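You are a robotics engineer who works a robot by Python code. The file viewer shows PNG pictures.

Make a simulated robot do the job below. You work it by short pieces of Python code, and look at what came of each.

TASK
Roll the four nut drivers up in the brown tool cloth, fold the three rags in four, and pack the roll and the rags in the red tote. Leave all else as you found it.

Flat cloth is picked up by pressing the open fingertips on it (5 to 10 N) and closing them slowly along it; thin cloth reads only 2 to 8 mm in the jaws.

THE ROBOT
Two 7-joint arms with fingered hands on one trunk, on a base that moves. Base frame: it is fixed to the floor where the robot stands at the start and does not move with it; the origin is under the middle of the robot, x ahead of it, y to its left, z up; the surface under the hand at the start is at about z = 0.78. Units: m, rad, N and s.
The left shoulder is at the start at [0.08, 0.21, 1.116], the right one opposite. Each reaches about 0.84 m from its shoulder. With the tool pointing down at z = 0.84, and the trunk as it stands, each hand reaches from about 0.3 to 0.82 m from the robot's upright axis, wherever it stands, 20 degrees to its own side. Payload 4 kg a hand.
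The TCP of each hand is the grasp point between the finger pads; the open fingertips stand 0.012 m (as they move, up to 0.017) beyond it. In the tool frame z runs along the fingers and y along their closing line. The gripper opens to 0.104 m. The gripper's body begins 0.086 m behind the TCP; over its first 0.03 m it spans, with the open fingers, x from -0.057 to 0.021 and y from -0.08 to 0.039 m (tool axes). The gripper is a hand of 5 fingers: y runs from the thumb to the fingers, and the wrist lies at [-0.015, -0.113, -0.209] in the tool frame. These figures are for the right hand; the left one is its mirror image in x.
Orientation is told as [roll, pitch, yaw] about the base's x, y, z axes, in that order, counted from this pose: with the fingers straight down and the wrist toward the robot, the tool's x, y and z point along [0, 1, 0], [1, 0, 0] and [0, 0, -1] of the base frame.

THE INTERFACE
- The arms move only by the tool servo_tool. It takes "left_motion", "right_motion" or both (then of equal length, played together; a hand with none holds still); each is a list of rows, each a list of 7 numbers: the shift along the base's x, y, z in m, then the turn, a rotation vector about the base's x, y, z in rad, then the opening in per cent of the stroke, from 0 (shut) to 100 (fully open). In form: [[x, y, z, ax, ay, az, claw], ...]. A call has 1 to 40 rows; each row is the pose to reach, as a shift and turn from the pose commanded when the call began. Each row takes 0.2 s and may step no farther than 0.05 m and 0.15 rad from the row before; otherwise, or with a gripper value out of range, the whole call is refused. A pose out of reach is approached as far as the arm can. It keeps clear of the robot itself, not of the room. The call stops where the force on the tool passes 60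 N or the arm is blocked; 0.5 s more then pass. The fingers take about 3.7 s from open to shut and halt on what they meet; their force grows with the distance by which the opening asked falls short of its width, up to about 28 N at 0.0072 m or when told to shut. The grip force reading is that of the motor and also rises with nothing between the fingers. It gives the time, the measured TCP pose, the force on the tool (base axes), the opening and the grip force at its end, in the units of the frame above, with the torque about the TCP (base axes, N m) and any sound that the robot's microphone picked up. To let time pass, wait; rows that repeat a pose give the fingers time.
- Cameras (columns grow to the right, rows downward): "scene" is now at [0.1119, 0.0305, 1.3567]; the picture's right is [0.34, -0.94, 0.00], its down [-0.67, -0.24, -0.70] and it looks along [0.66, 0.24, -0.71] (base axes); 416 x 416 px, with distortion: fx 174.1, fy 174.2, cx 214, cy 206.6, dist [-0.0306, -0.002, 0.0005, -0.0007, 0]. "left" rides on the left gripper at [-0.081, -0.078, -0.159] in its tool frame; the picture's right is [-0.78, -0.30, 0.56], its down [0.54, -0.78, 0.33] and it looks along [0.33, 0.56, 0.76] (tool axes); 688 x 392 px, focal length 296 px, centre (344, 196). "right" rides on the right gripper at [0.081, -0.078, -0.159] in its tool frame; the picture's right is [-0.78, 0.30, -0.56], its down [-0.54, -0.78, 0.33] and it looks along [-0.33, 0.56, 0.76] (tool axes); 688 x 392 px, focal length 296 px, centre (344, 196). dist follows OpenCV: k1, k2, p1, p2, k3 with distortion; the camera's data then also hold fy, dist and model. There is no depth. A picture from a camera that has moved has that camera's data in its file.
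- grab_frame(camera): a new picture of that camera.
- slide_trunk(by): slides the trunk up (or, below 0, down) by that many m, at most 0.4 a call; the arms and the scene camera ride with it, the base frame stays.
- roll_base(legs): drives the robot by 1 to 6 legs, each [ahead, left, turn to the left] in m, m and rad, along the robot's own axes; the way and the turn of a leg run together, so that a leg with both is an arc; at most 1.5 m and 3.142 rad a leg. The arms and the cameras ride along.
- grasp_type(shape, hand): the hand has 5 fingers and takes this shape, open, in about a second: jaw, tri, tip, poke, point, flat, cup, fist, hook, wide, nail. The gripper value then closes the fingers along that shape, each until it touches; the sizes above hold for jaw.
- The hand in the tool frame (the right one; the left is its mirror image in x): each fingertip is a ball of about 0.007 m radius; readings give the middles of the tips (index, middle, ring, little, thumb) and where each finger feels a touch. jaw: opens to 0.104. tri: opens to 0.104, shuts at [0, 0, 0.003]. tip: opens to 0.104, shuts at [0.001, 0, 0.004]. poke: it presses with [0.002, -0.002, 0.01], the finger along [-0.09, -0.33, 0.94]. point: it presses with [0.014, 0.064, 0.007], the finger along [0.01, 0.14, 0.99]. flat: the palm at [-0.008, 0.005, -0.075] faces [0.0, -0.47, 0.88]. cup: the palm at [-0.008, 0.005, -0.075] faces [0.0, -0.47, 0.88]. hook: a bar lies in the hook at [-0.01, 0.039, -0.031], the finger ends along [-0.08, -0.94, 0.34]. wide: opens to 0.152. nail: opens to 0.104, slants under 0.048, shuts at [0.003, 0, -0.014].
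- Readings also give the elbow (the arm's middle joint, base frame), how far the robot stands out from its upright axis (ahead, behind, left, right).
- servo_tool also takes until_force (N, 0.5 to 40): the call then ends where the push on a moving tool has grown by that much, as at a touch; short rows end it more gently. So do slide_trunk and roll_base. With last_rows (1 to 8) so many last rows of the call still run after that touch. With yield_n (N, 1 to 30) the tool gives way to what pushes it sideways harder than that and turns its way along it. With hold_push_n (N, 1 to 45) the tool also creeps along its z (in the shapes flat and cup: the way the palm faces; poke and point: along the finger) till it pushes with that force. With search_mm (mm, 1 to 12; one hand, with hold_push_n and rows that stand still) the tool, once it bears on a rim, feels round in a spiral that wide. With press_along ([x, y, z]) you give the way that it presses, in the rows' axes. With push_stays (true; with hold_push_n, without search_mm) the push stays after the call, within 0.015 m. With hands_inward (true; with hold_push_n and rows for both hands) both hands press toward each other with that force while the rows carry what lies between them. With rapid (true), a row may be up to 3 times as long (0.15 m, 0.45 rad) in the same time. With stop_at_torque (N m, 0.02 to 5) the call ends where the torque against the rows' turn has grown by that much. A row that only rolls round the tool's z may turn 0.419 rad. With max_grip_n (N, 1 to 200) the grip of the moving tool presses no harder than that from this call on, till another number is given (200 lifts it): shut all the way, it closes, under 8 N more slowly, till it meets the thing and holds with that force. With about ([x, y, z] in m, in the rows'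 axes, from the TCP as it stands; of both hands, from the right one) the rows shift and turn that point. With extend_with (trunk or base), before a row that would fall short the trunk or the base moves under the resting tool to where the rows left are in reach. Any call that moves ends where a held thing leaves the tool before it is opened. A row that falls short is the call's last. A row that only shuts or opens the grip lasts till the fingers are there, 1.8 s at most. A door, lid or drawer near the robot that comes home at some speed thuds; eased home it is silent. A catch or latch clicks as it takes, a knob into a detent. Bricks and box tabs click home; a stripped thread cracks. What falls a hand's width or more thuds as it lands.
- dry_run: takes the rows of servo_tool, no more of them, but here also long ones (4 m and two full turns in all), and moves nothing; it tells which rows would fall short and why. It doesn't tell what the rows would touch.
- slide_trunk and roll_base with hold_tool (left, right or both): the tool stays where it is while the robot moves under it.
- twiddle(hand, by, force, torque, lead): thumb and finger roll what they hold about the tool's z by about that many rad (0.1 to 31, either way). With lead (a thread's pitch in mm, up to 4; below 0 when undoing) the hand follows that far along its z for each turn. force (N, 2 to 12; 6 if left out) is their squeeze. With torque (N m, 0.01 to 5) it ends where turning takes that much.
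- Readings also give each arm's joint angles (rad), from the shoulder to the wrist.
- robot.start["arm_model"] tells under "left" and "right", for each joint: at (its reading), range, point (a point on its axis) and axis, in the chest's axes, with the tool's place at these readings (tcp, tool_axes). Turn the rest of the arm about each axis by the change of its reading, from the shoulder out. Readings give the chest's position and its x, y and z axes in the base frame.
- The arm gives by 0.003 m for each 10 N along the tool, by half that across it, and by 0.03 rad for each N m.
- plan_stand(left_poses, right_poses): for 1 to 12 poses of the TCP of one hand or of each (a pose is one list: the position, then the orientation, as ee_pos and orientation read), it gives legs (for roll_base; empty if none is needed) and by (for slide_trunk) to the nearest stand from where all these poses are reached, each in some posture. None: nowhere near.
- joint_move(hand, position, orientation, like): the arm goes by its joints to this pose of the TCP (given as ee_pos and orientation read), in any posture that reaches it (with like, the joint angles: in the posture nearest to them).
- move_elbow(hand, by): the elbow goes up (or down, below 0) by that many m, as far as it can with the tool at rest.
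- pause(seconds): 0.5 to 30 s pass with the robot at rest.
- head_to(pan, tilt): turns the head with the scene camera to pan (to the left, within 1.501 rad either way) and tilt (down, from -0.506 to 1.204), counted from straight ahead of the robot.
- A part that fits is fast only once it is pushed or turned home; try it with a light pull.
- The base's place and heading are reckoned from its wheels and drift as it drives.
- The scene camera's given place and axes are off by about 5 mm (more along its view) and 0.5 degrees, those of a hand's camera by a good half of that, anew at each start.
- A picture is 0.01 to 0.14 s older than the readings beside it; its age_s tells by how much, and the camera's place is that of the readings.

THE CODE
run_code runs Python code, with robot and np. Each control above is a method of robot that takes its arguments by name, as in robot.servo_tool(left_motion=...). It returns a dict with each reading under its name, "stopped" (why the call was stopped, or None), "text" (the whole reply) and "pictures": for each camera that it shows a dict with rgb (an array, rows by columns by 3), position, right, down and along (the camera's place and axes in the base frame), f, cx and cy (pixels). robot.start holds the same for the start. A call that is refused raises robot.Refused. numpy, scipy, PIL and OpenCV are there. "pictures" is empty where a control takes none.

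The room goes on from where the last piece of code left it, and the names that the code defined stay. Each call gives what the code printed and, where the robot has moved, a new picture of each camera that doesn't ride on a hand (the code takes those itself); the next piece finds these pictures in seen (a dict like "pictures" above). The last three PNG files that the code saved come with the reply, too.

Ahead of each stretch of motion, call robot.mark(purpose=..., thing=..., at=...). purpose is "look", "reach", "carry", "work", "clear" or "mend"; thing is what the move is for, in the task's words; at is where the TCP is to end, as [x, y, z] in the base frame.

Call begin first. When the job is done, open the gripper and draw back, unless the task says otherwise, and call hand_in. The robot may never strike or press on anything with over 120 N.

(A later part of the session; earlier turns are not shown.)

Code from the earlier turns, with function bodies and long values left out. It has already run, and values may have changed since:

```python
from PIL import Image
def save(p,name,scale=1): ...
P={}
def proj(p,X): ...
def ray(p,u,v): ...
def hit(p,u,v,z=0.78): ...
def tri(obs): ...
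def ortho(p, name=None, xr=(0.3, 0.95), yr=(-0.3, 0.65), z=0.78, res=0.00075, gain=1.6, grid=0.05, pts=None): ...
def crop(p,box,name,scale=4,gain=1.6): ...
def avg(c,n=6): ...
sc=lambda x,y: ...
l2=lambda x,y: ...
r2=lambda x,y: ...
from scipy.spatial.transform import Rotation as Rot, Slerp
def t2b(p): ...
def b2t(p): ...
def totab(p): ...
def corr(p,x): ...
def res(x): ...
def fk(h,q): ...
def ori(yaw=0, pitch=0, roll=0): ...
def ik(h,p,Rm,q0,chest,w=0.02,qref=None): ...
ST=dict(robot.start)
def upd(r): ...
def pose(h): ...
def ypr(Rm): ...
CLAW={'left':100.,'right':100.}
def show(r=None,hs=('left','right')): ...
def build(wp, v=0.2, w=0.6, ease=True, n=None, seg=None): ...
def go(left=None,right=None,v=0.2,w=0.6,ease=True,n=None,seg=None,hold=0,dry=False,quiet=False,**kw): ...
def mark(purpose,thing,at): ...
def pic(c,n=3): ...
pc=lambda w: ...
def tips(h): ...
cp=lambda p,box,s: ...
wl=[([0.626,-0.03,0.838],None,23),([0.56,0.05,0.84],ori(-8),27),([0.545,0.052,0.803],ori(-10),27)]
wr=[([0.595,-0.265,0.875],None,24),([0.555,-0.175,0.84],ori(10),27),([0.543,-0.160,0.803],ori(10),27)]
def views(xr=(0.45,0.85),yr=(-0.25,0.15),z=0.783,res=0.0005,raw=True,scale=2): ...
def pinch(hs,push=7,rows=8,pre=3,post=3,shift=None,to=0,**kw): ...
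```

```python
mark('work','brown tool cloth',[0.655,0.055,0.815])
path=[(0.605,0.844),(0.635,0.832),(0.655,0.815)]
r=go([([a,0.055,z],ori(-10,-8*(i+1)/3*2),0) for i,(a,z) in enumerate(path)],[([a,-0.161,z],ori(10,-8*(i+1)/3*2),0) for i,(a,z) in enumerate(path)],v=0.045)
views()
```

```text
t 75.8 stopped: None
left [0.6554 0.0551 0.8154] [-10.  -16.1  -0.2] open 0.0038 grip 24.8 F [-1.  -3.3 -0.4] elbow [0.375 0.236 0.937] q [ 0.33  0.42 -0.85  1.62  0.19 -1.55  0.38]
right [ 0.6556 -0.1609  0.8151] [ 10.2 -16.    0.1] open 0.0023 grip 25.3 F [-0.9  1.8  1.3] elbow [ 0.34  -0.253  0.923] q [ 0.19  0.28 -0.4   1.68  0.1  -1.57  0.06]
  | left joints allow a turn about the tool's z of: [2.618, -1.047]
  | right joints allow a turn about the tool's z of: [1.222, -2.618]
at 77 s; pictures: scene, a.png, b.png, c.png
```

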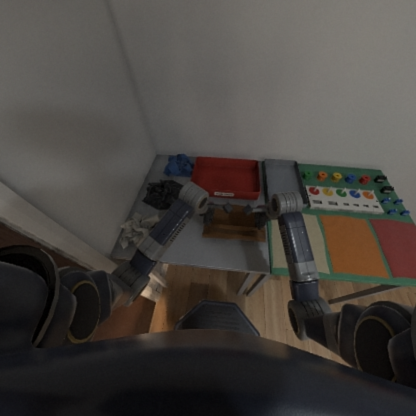

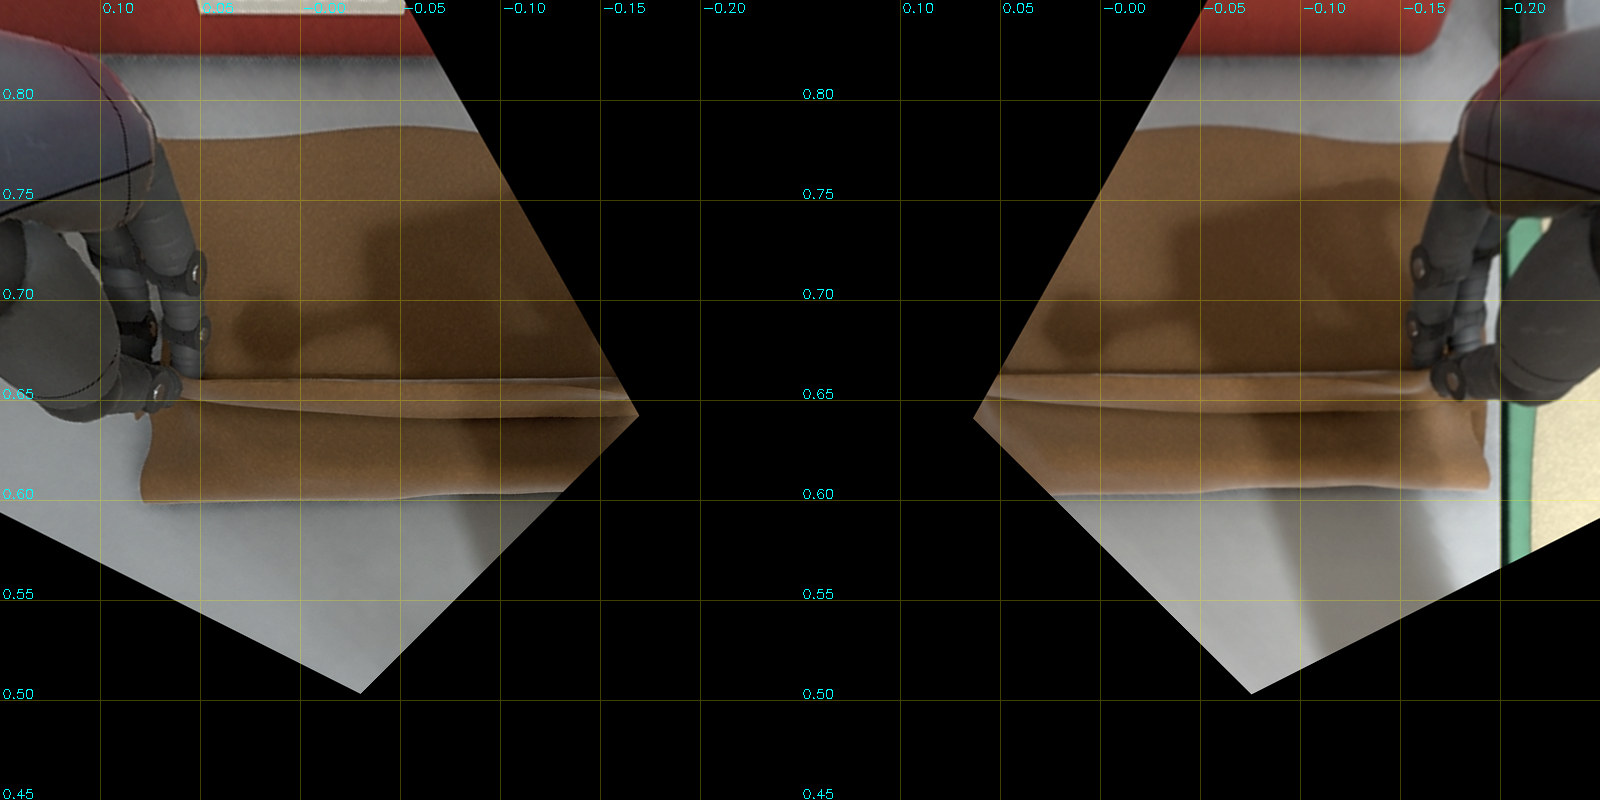

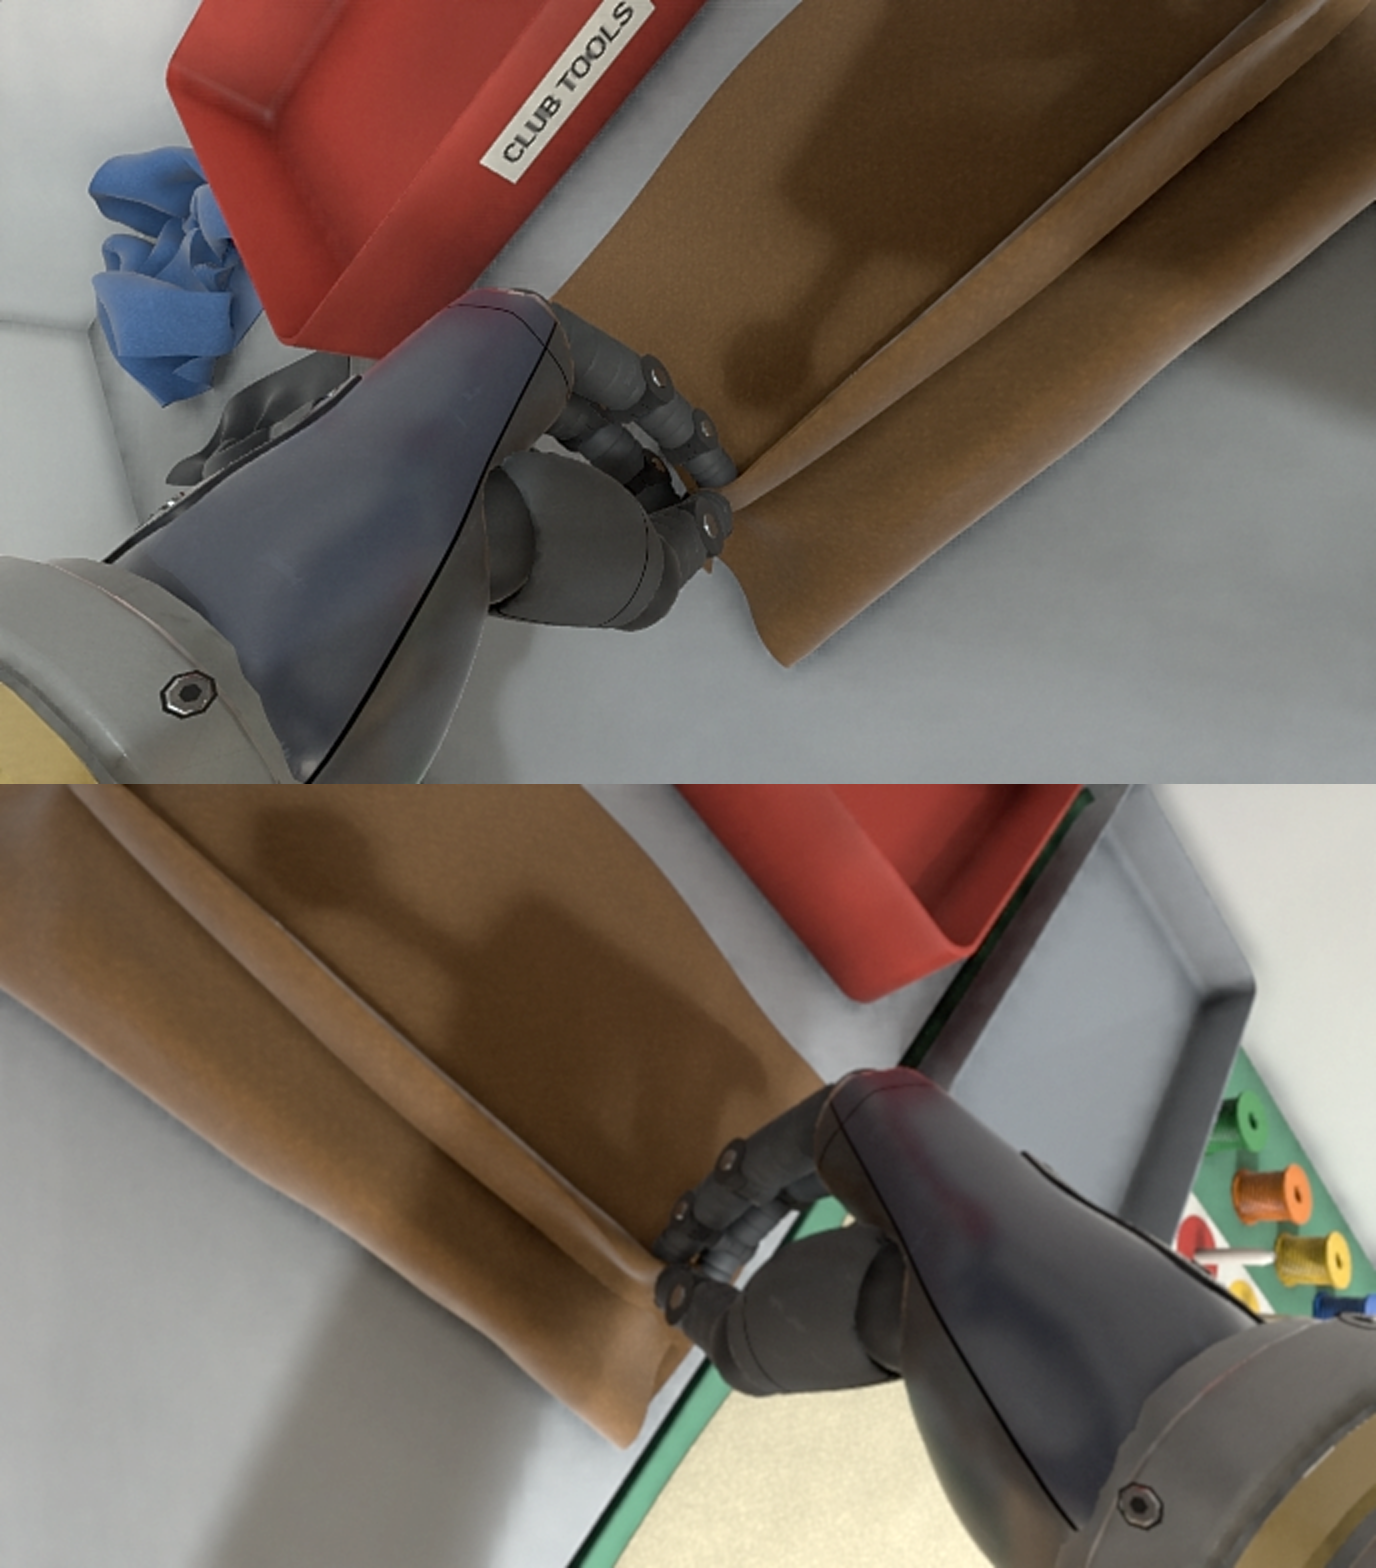

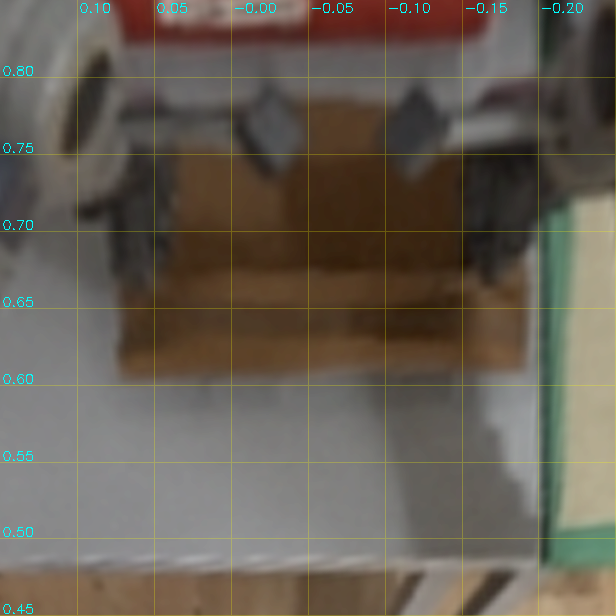

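```python
mark('work','brown tool cloth',[0.665,0.055,0.799])
path=[(0.673,0.810,-20),(0.682,0.802,-24),(0.678,0.7985,-25),(0.664,0.7985,-25)]
r=go([([a,0.055,z],ori(-10,pt),0) for a,z,pt in path],[([a,-0.161,z],ori(10,pt),0) for a,z,pt in path],v=0.03)
views()
```

```text
t 79.0 stopped: None
left [0.664  0.0549 0.7984] [ -9.8 -24.9   0.4] open 0.0038 grip 25.1 F [ 0.9 -3.3  0. ] elbow [0.412 0.234 0.952] q [ 0.24  0.54 -0.8   1.42  0.3  -1.6   0.39]
right [ 0.6636 -0.1612  0.7987] [ 10.  -24.7   0.1] open 0.0023 grip 24.5 F [1.1 2.6 0.1] elbow [ 0.377 -0.256  0.933] q [ 0.15  0.4  -0.4   1.48  0.14 -1.64  0.09]
  | left joints allow a turn about the tool's z of: [1.92, -1.047]
  | right joints allow a turn about the tool's z of: [1.222, -1.92]
at 79 s; pictures: scene, a.png, b.png, c.png
```

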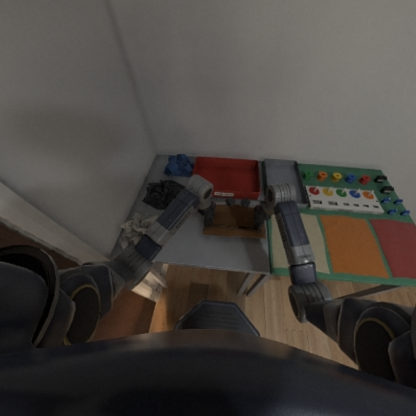

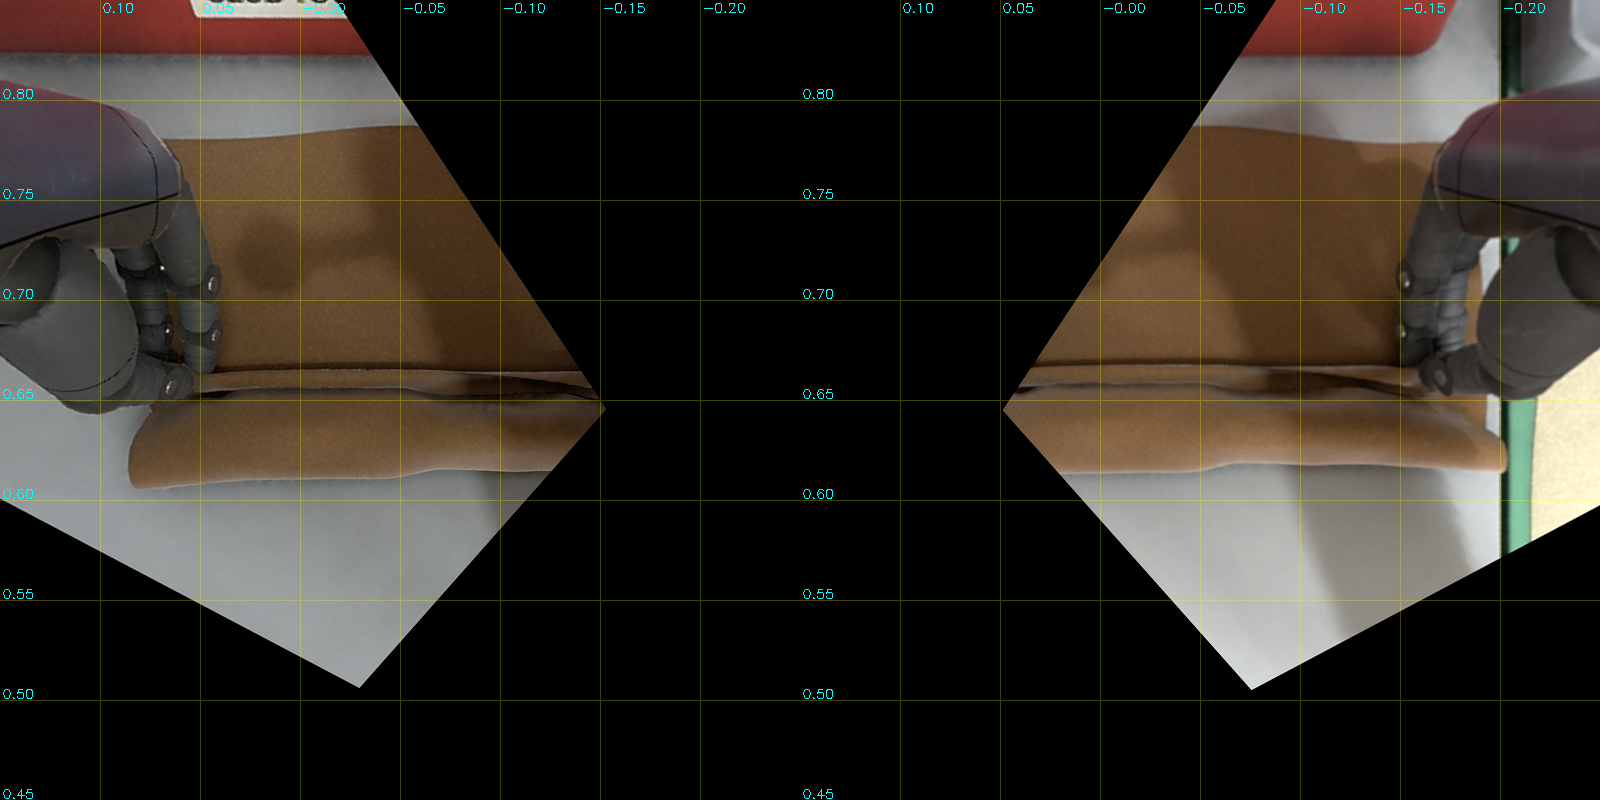

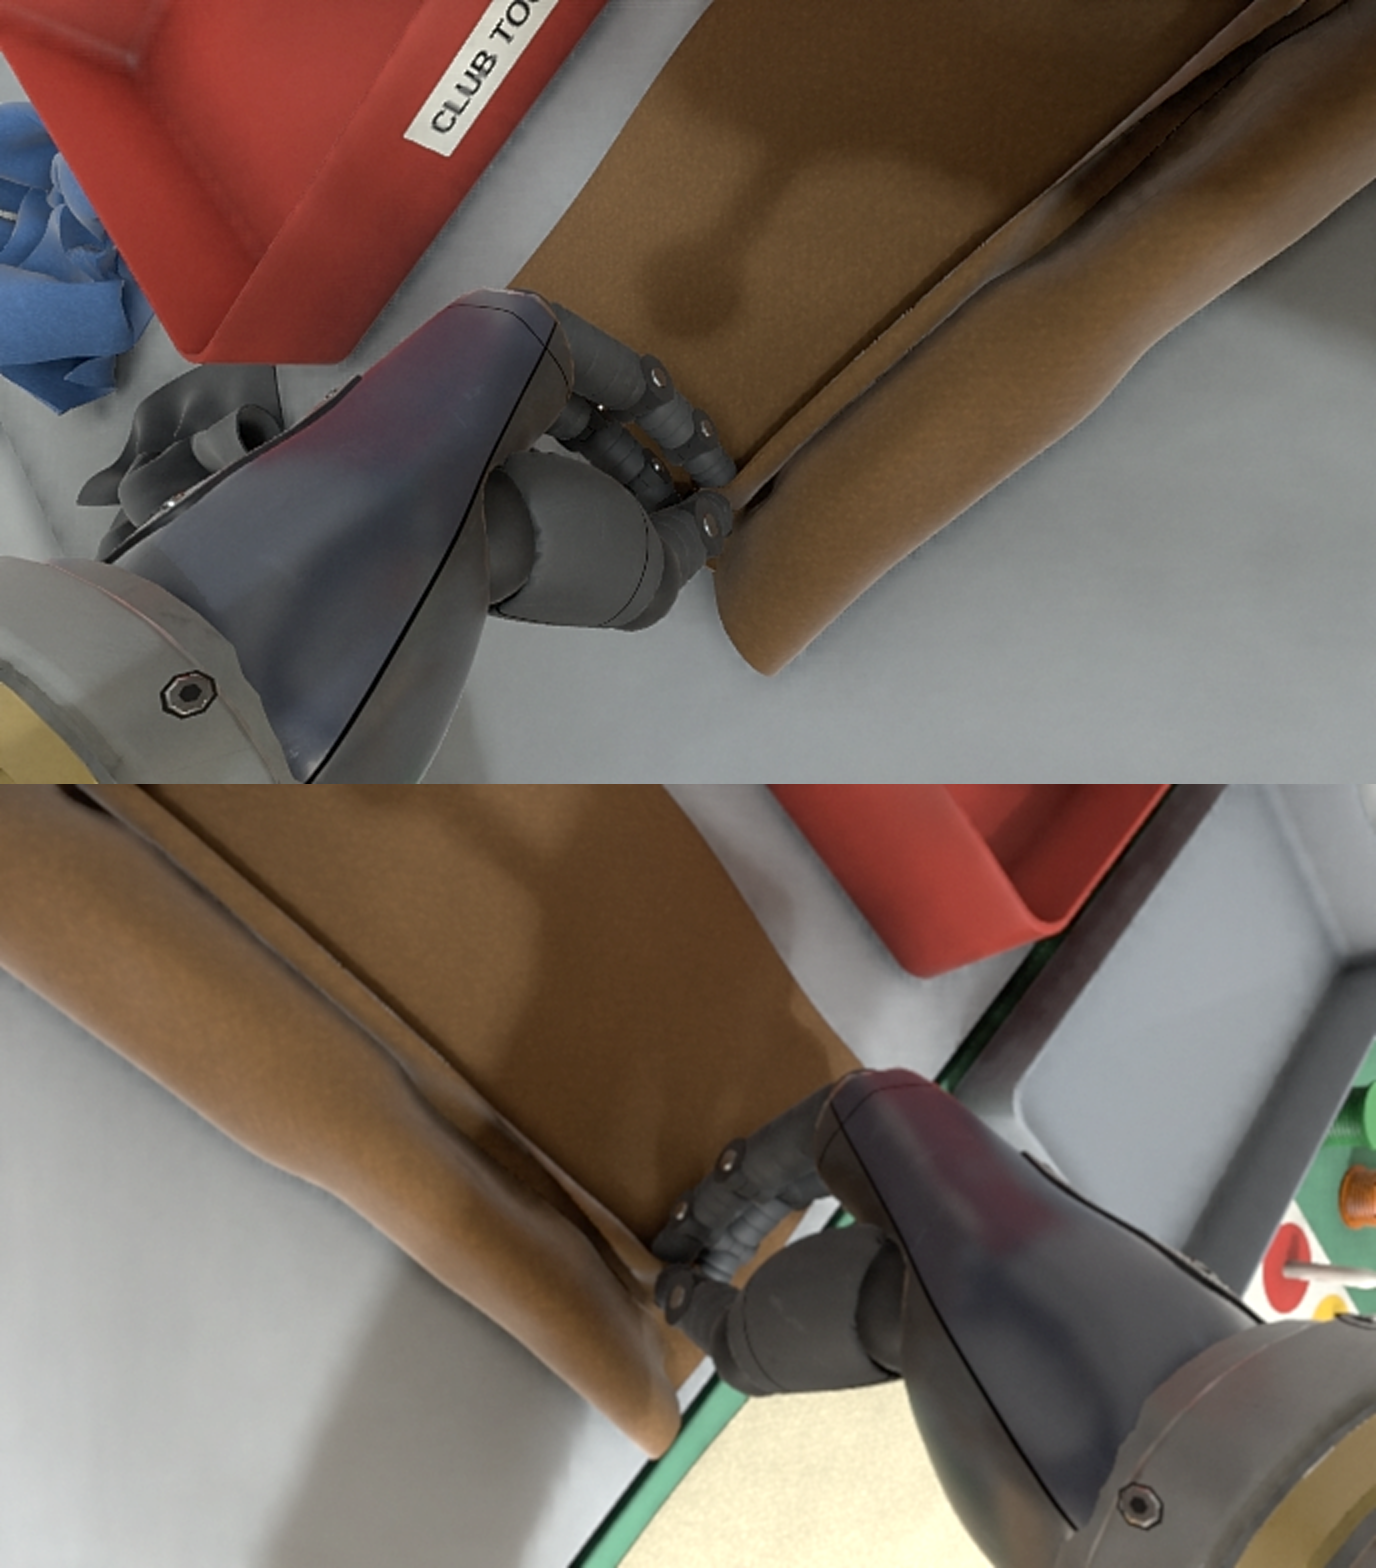

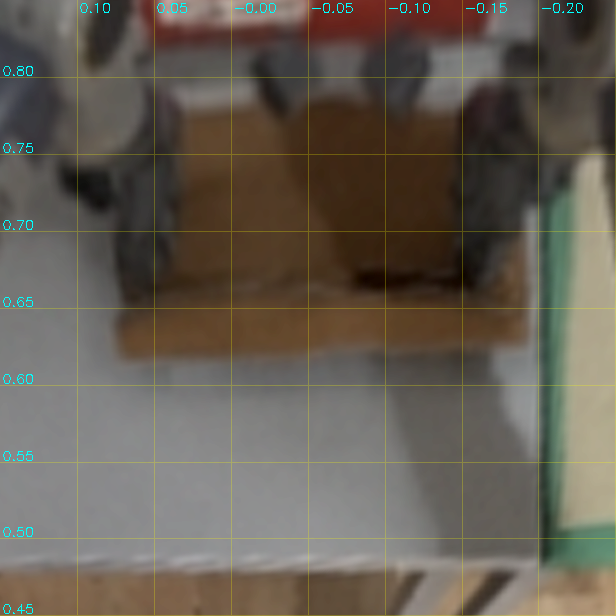

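```python
mark('clear','brown tool cloth',[0.70,0.055,0.835])
go([([0.668,0.055,0.799],None,12)],[([0.668,-0.161,0.799],None,12)],n=2,ease=False,hold=1,quiet=True)
mark('reach','brown tool cloth',[0.755,0.05,0.80])
path=[(0.678,0.818,-22,16),(0.72,0.835,-10,25),(0.754,0.815,0,27)]
r=go([([a,0.053,z],ori(-10,pt),c) for a,z,pt,c in path],[([a,-0.162,z],ori(10,pt),c) for a,z,pt,c in path],v=0.08)
views()
```

```text
t 82.1 stopped: None
left [0.7538 0.0536 0.8145] [-10.3   0.1  -0.2] open 0.0255 grip 0.1 F [-1.9 -1.1 -0.2] elbow [0.394 0.237 0.944] q [ 0.29  0.48 -0.8   1.44  0.13 -1.17  0.36]
right [ 0.7546 -0.1623  0.8144] [10.  -0.4 -0.2] open 0.0267 grip 0.1 F [0.2 0.7 0.8] elbow [ 0.365 -0.256  0.93 ] q [ 0.18  0.37 -0.37  1.49  0.11 -1.19  0.03]
  | left joints allow a turn about the tool's z of: [2.094, -2.094]
  | right joints allow a turn about the tool's z of: [2.443, -2.094]
at 82 s; pictures: scene, a.png, b.png, c.png
```

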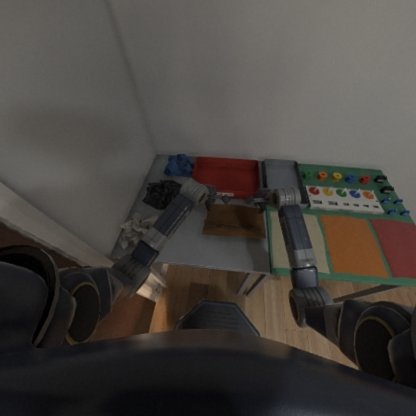

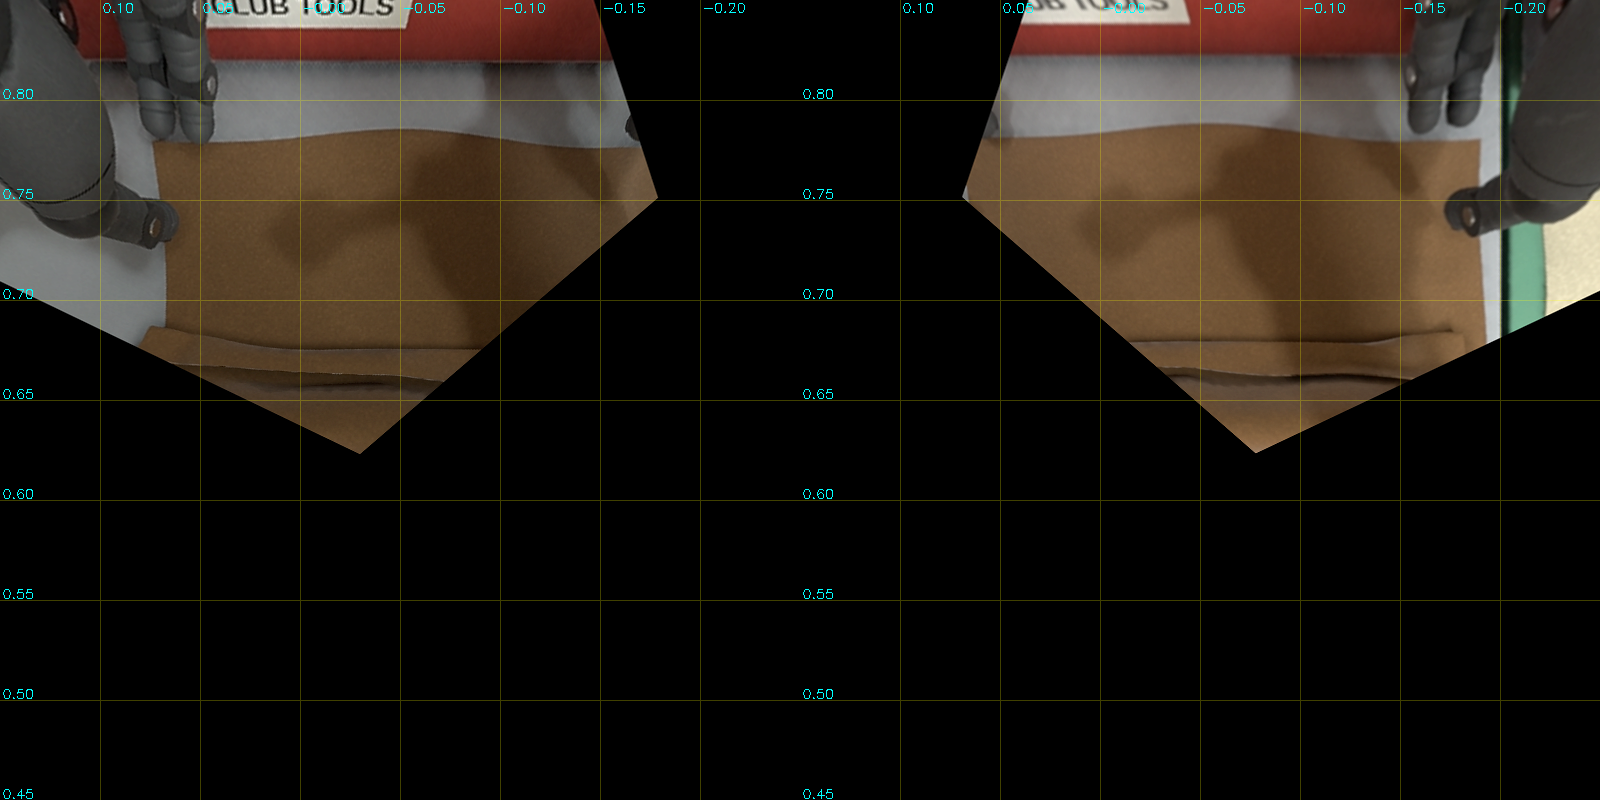

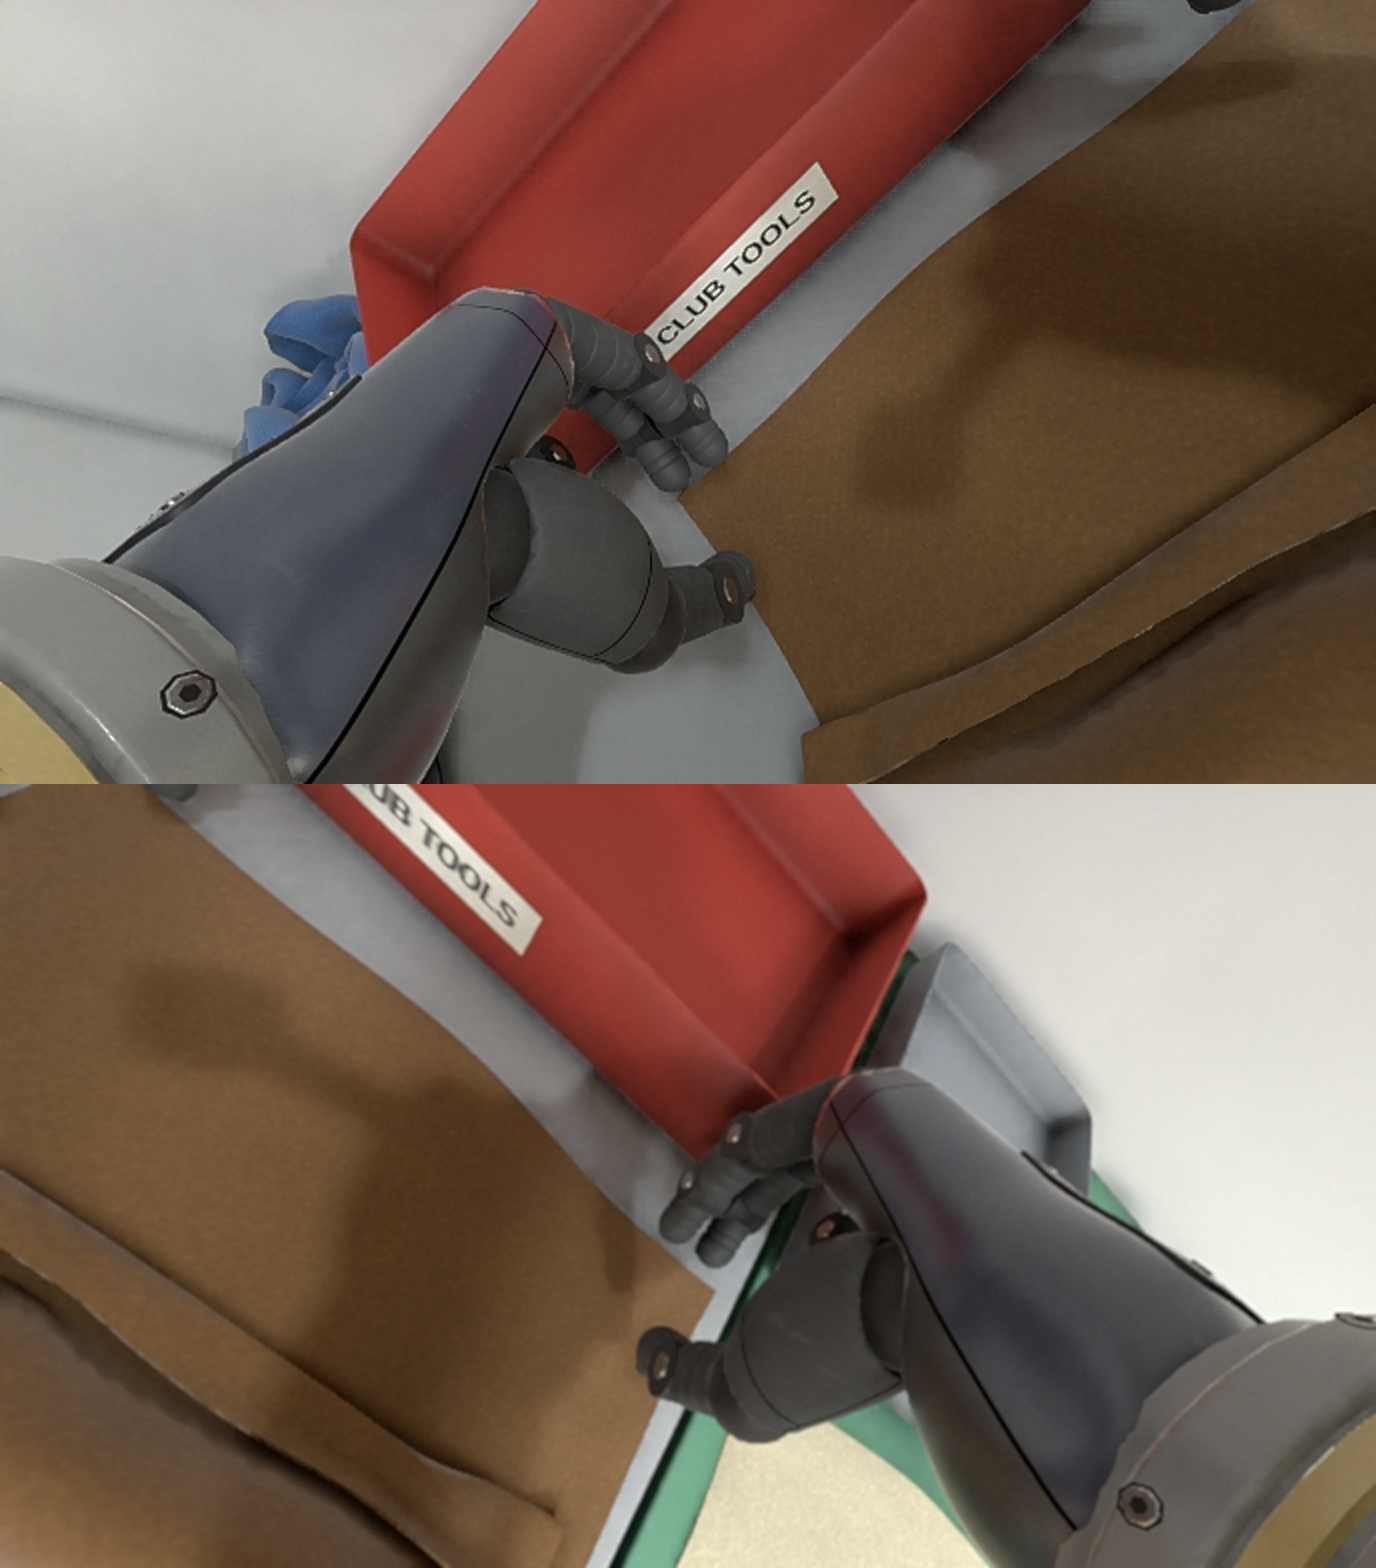

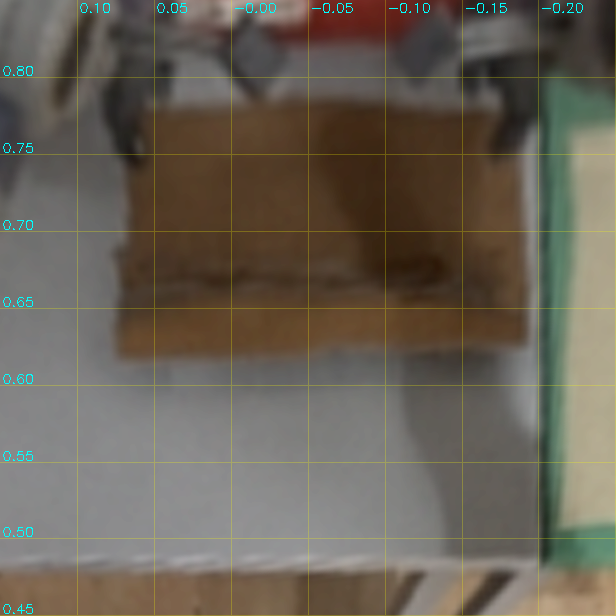

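```python
mark('reach','brown tool cloth',[0.57,-0.07,0.80])
wl=[([0.72,0.10,0.86],ori(-14),30),([0.60,0.19,0.885],ori(-15,8),30)]
wr=[([0.70,-0.15,0.86],ori(15,10),60),([0.575,-0.07,0.845],ori(22,28),100)]
go(wl,wr,v=0.15,dry=True)
r=go(wl,wr,v=0.15)
r=upd(robot.grasp_type(shape='flat',hand='right'));CLAW['right']=100.;show(r);print(np.array(ST['right_fingertips']),tips('right'))
views()
```

```text
14 rows; every row is in reach
left fingertips at the last pose, as now bent (base frame): [[0.566, 0.305, 0.885], [0.566, 0.323, 0.885], [0.531, 0.341, 0.94], [0.53, 0.353, 0.946], [0.524, 0.316, 0.88]]
right fingertips at the last pose, as now bent (base frame): [[0.587, 0.075, 0.852], [0.597, 0.061, 0.852], [0.563, 0.017, 0.89], [0.567, 0.005, 0.896], [0.562, 0.046, 0.833]]
t 85.4 stopped: None
left [0.5997 0.19   0.8855] [-15.    8.    0.1] open 0.0296 grip 0.0 F [-0.8 -0.8  0.1] elbow [0.227 0.142 0.923] q [ 0.9  -0.16 -0.57  2.18  0.35 -1.39 -0.57]
right [ 0.574  -0.0694  0.8456] [21.9 28.1  0.3] open 0.0986 grip 0.1 F [1.4 1.3 0.2] elbow [ 0.101 -0.22   0.973] q [ 0.12 -0.57 -0.38  2.05  0.19 -0.41 -0.43]
  | left joints allow a turn about the tool's z of: [4.014, -1.047]
  | right joints allow a turn about the tool's z of: [0.175, -2.269]
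t 86.3 stopped: None
left [0.6    0.1897 0.8855] [-14.9   7.9   0. ] open 0.0296 grip 0.0 F [-0.9 -0.7  0.2] elbow [0.227 0.143 0.923] q [ 0.9  -0.16 -0.57  2.18  0.35 -1.39 -0.57]
right [ 0.5744 -0.0695  0.8458] [21.9 28.   0.4] open 0.096 grip 0.0 F [1.7 1.3 0.3] elbow [ 0.101 -0.22   0.973] q [ 0.12 -0.57 -0.38  2.05  0.19 -0.42 -0.42]
[[ 0.0124  0.0948 -0.0228]
 [-0.0105  0.1023 -0.0161]
 [-0.0322  0.093  -0.0182]
 [-0.0559  0.065  -0.027 ]
 [ 0.0479  0.0513 -0.0436]] [[ 0.6375 -0.0309  0.9105]
 [ 0.6552 -0.0485  0.908 ]
 [ 0.6548 -0.072   0.9054]
 [ 0.6369 -0.1048  0.8998]
 [ 0.5795 -0.0161  0.9087]]
at 86 s; pictures: scene, a.png, b.png, c.png
```

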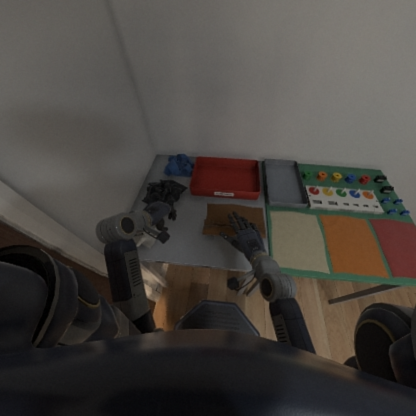

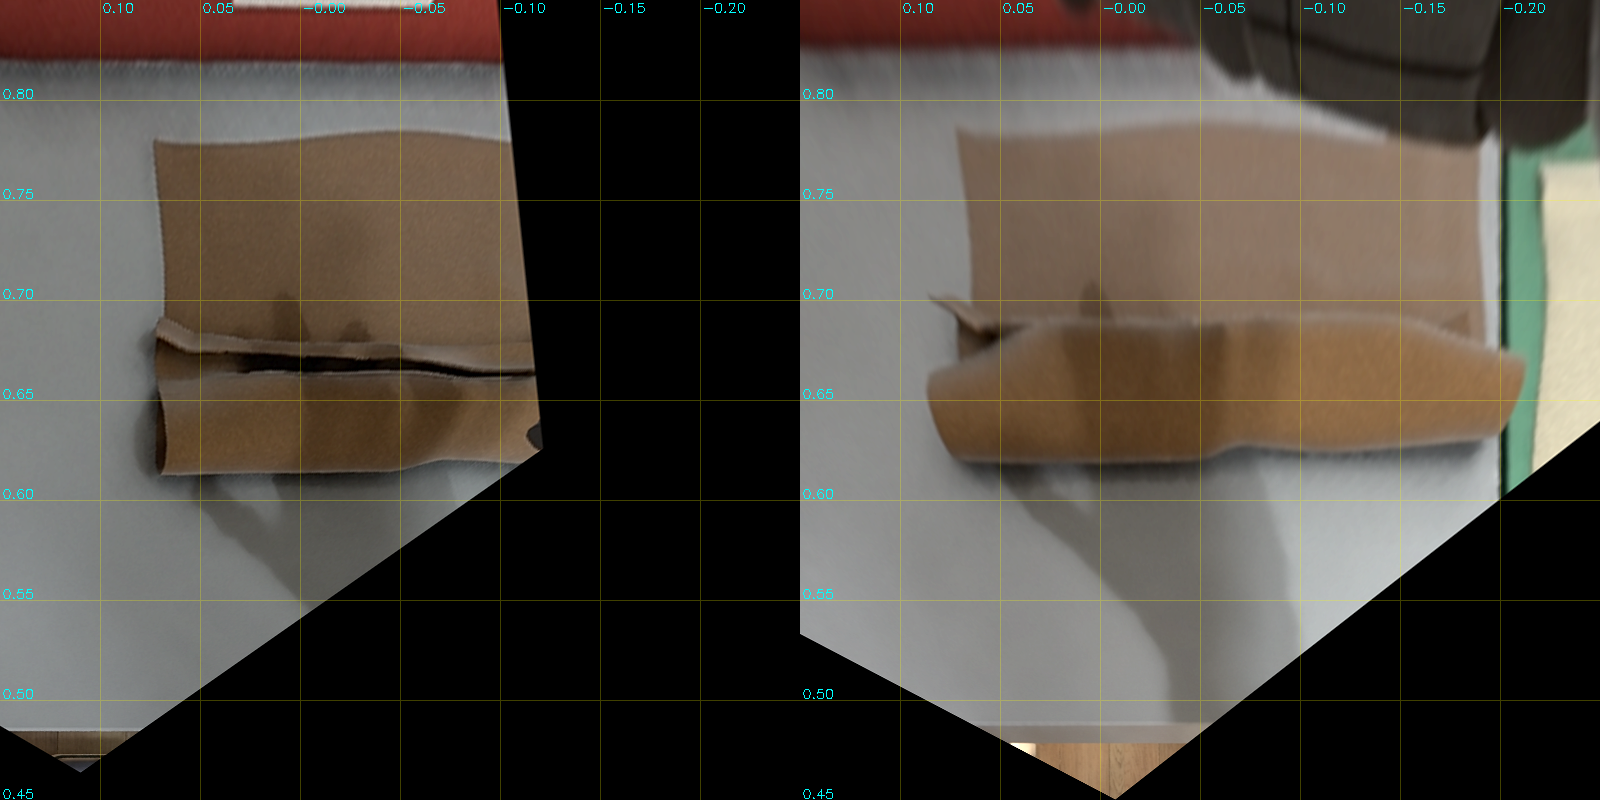

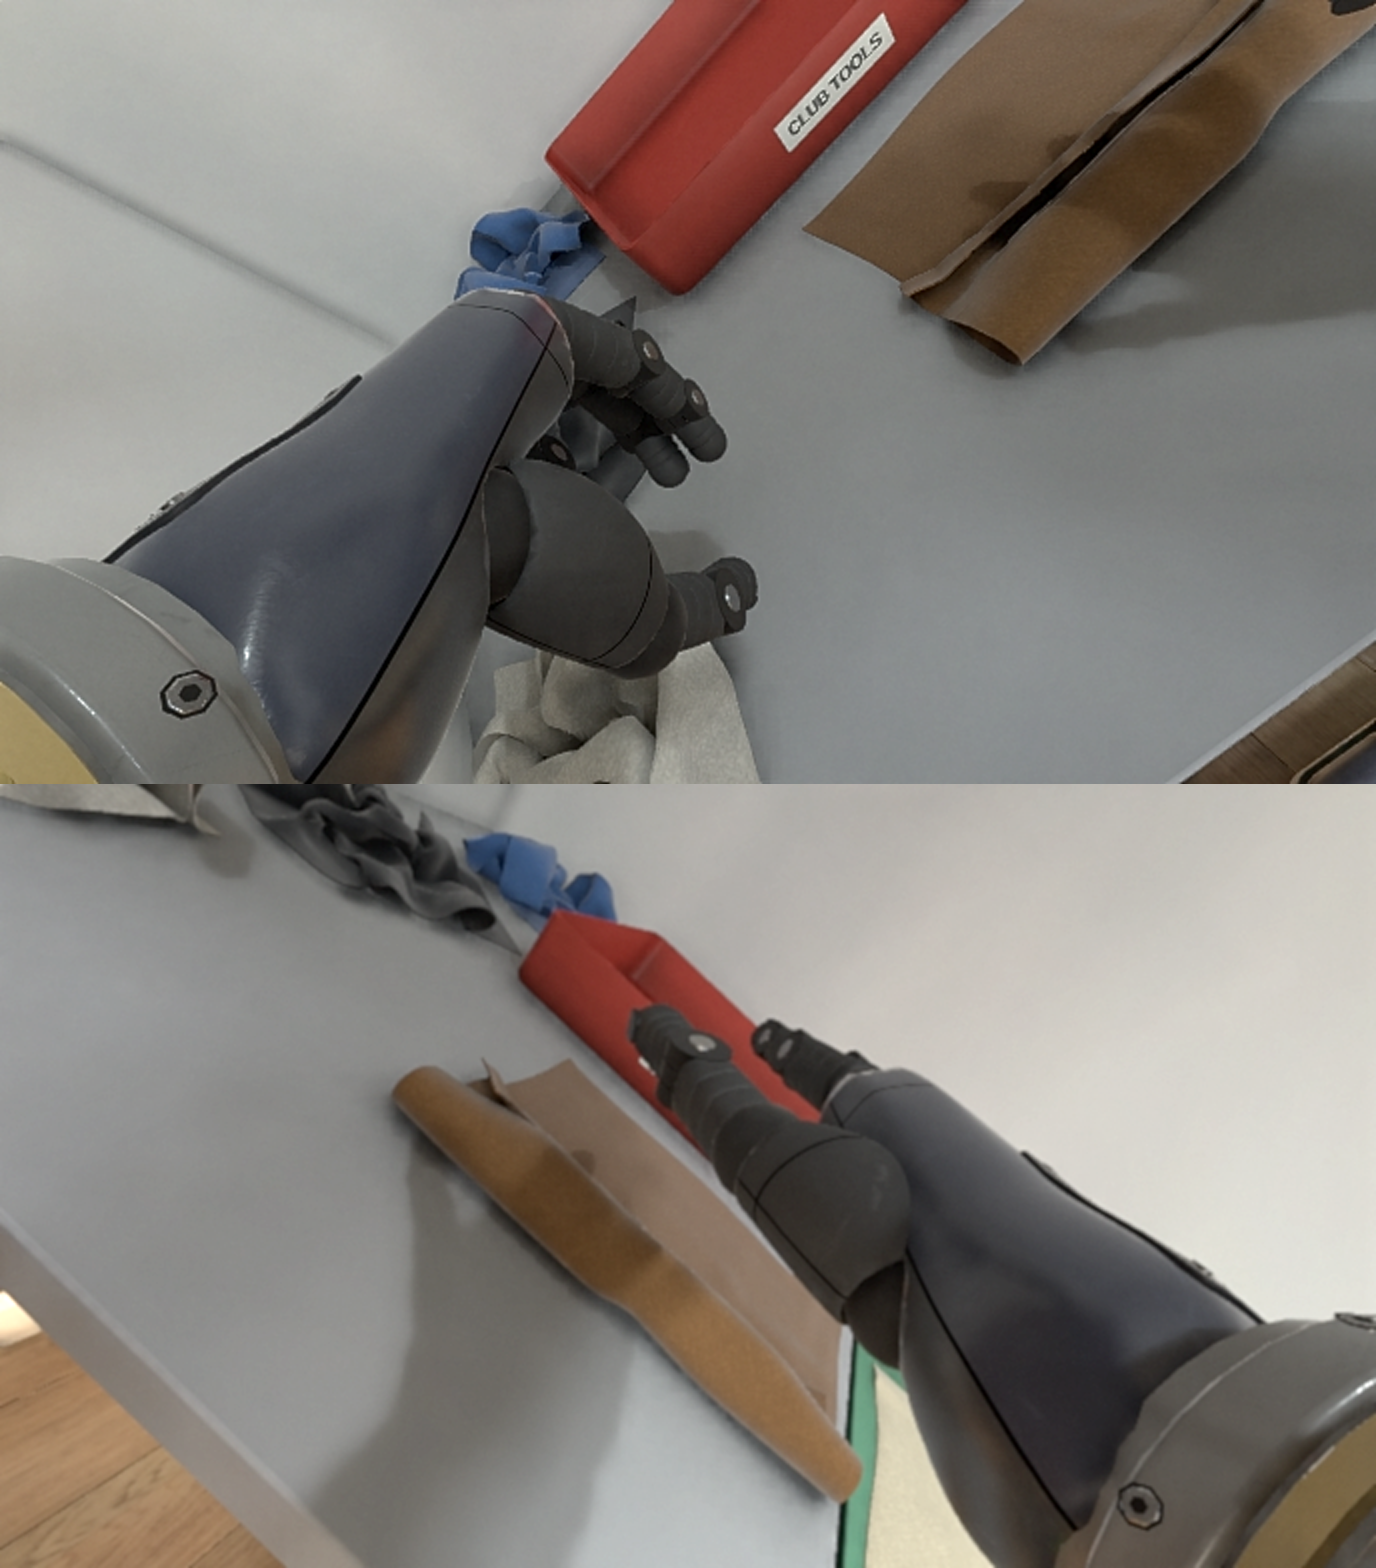

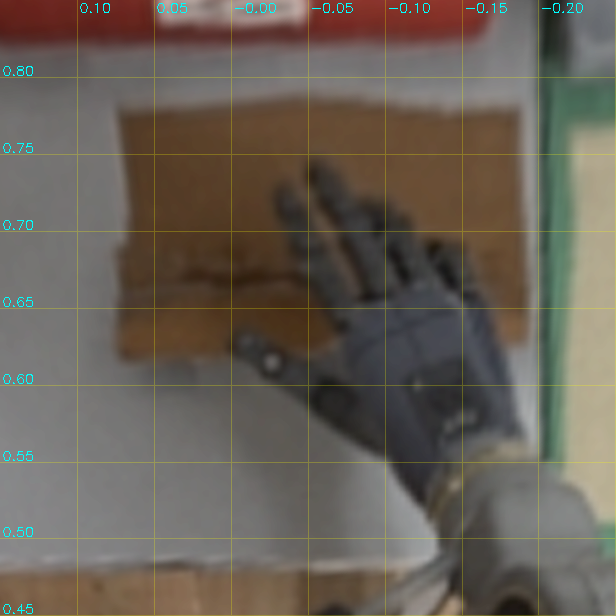

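```python
p,Rm=pose('right');C=P['right']
for u,v in((735,1190),(790,1255),(845,1315),(865,1355),(905,1375),(930,1470),(985,1565)):
    d=ray(C,u/2,(v-784)/2);o_=Rm.T@(C['position']-p);d_=Rm.T@d
    out=[]
    for x in(0.03,0.015,0.0):
        X=o_+d_*(x-o_[0])/d_[0];W=Rm@X+p;out.append((X.round(3),W.round(3)))
    print(u,v,*[str(w) for x,w in out])
# bundle profile from tangent rays (a,z)
def tang(C,u,v):
    d=ray(C,u,v);return C['position'][[0,2]],d[[0,2]]/np.hypot(d[0],d[2])
for nm,C,u,v in(('Rfront',P['right'],600/2,(1192-784)/2),('Rback',P['right'],530/2,(1235-784)/2),('Lfront',P['left'],1100/2,160/2),('Lback',P['left'],1170/2,225/2)):
    o_,d=tang(C,u,v);print(nm,[(round(z,3),round(o_[0]+d[0]*(z-o_[1])/d[1],4)) for z in(0.783,0.795,0.805,0.815)])
```

```text
735 1190 [ 0.525 -0.057  0.903] [ 0.56  -0.06   0.889] [ 0.594 -0.062  0.875]
790 1255 [ 0.497 -0.069  0.913] [ 0.523 -0.075  0.902] [ 0.548 -0.08   0.891]
845 1315 [ 0.481 -0.076  0.92 ] [ 0.501 -0.083  0.911] [ 0.522 -0.091  0.901]
865 1355 [ 0.474 -0.078  0.921] [ 0.493 -0.087  0.912] [ 0.511 -0.095  0.903]
905 1375 [ 0.469 -0.08   0.924] [ 0.486 -0.09   0.917] [ 0.503 -0.099  0.909]
930 1470 [ 0.459 -0.084  0.923] [ 0.474 -0.094  0.915] [ 0.488 -0.105  0.907]
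985 1565 [ 0.451 -0.088  0.925] [ 0.463 -0.099  0.918] [ 0.475 -0.11   0.91 ]
Rfront [(0.783, np.float64(0.6849)), (0.795, np.float64(0.6652)), (0.805, np.float64(0.6488)), (0.815, np.float64(0.6324))]
Rback [(0.783, np.float64(0.6186)), (0.795, np.float64(0.6037)), (0.805, np.float64(0.5912)), (0.815, np.float64(0.5788))]
Lfront [(0.783, np.float64(0.6606)), (0.795, np.float64(0.6521)), (0.805, np.float64(0.645)), (0.815, np.float64(0.6379))]
Lback [(0.783, np.float64(0.614)), (0.795, np.float64(0.6077)), (0.805, np.float64(0.6024)), (0.815, np.float64(0.5972))]
at 86 s; pictures: none, as the robot has not moved
```

```python
Rf=Rot.from_euler('x',-5,degrees=True).as_matrix()@ori(22,28)
ft=np.array(ST['right_fingertips'])
def flat_at(a,b,z): return np.array([a,b,z])-Rf@ft[1]
print(ft@Rf.T+flat_at(0.654,-0.04,0.818))
mark('work','brown tool cloth',flat_at(0.754,-0.04,0.814))
wr=[(flat_at(0.654,-0.04,0.83),Rf,100),(flat_at(0.654,-0.04,0.818),Rf,100)]
go(right=wr,v=np.array([0.12,0.04]),dry=True)
r=go(right=wr,v=np.array([0.12,0.04]))
def stroke(h,d,nrow,push=4,pre=3):
    d=t2b(d);c=CLAW[h]
    rows=[[0,0,0,0,0,0,c]]*pre+[list(d*(i+1)/nrow)+[0,0,0,c] for i in range(nrow)]
    r=upd(robot.servo_tool(**{h+'_motion':rows},hold_push_n=push));show(r,(h,));return r
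r=stroke('right',[0.045,0,0],7,pre=4)
print(tips('right'))
views()
```

```text
[[ 0.6364 -0.0223  0.8189]
 [ 0.654  -0.04    0.818 ]
 [ 0.6536 -0.0637  0.8176]
 [ 0.6357 -0.0968  0.8151]
 [ 0.5784 -0.0077  0.8155]]
6 rows; every row is in reach
right fingertips at the last pose, as now bent (base frame): [[0.626, 0.116, 0.819], [0.647, 0.102, 0.818], [0.651, 0.078, 0.817], [0.642, 0.043, 0.815], [0.566, 0.117, 0.815]]
t 88.0 stopped: None
right [ 0.5736 -0.0669  0.7576] [24.6 26.1 -5.5] open 0.096 grip 0.0 F [1.1 2.3 0.9] elbow [ 0.112 -0.22   0.965] q [ 0.13 -0.52 -0.39  1.76  0.13 -0.18 -0.45]
  | right joints allow a turn about the tool's z of: [0.175, -1.571]
t 90.6 stopped: None
right [ 0.6189 -0.0674  0.7454] [24.6 26.  -5.5] open 0.096 grip 0.1 F [-0.1  2.3  0.3] elbow [ 0.155 -0.221  0.942] q [ 0.17 -0.36 -0.42  1.64  0.14 -0.22 -0.41]
  | right joints allow a turn about the tool's z of: [0.175, -3.142]
[[ 0.6822 -0.0234  0.808 ]
 [ 0.701  -0.0392  0.8103]
 [ 0.7006 -0.0641  0.8126]
 [ 0.6854 -0.0931  0.8153]
 [ 0.629  -0.014   0.8086]]
at 91 s; pictures: scene, a.png, b.png, c.png
```

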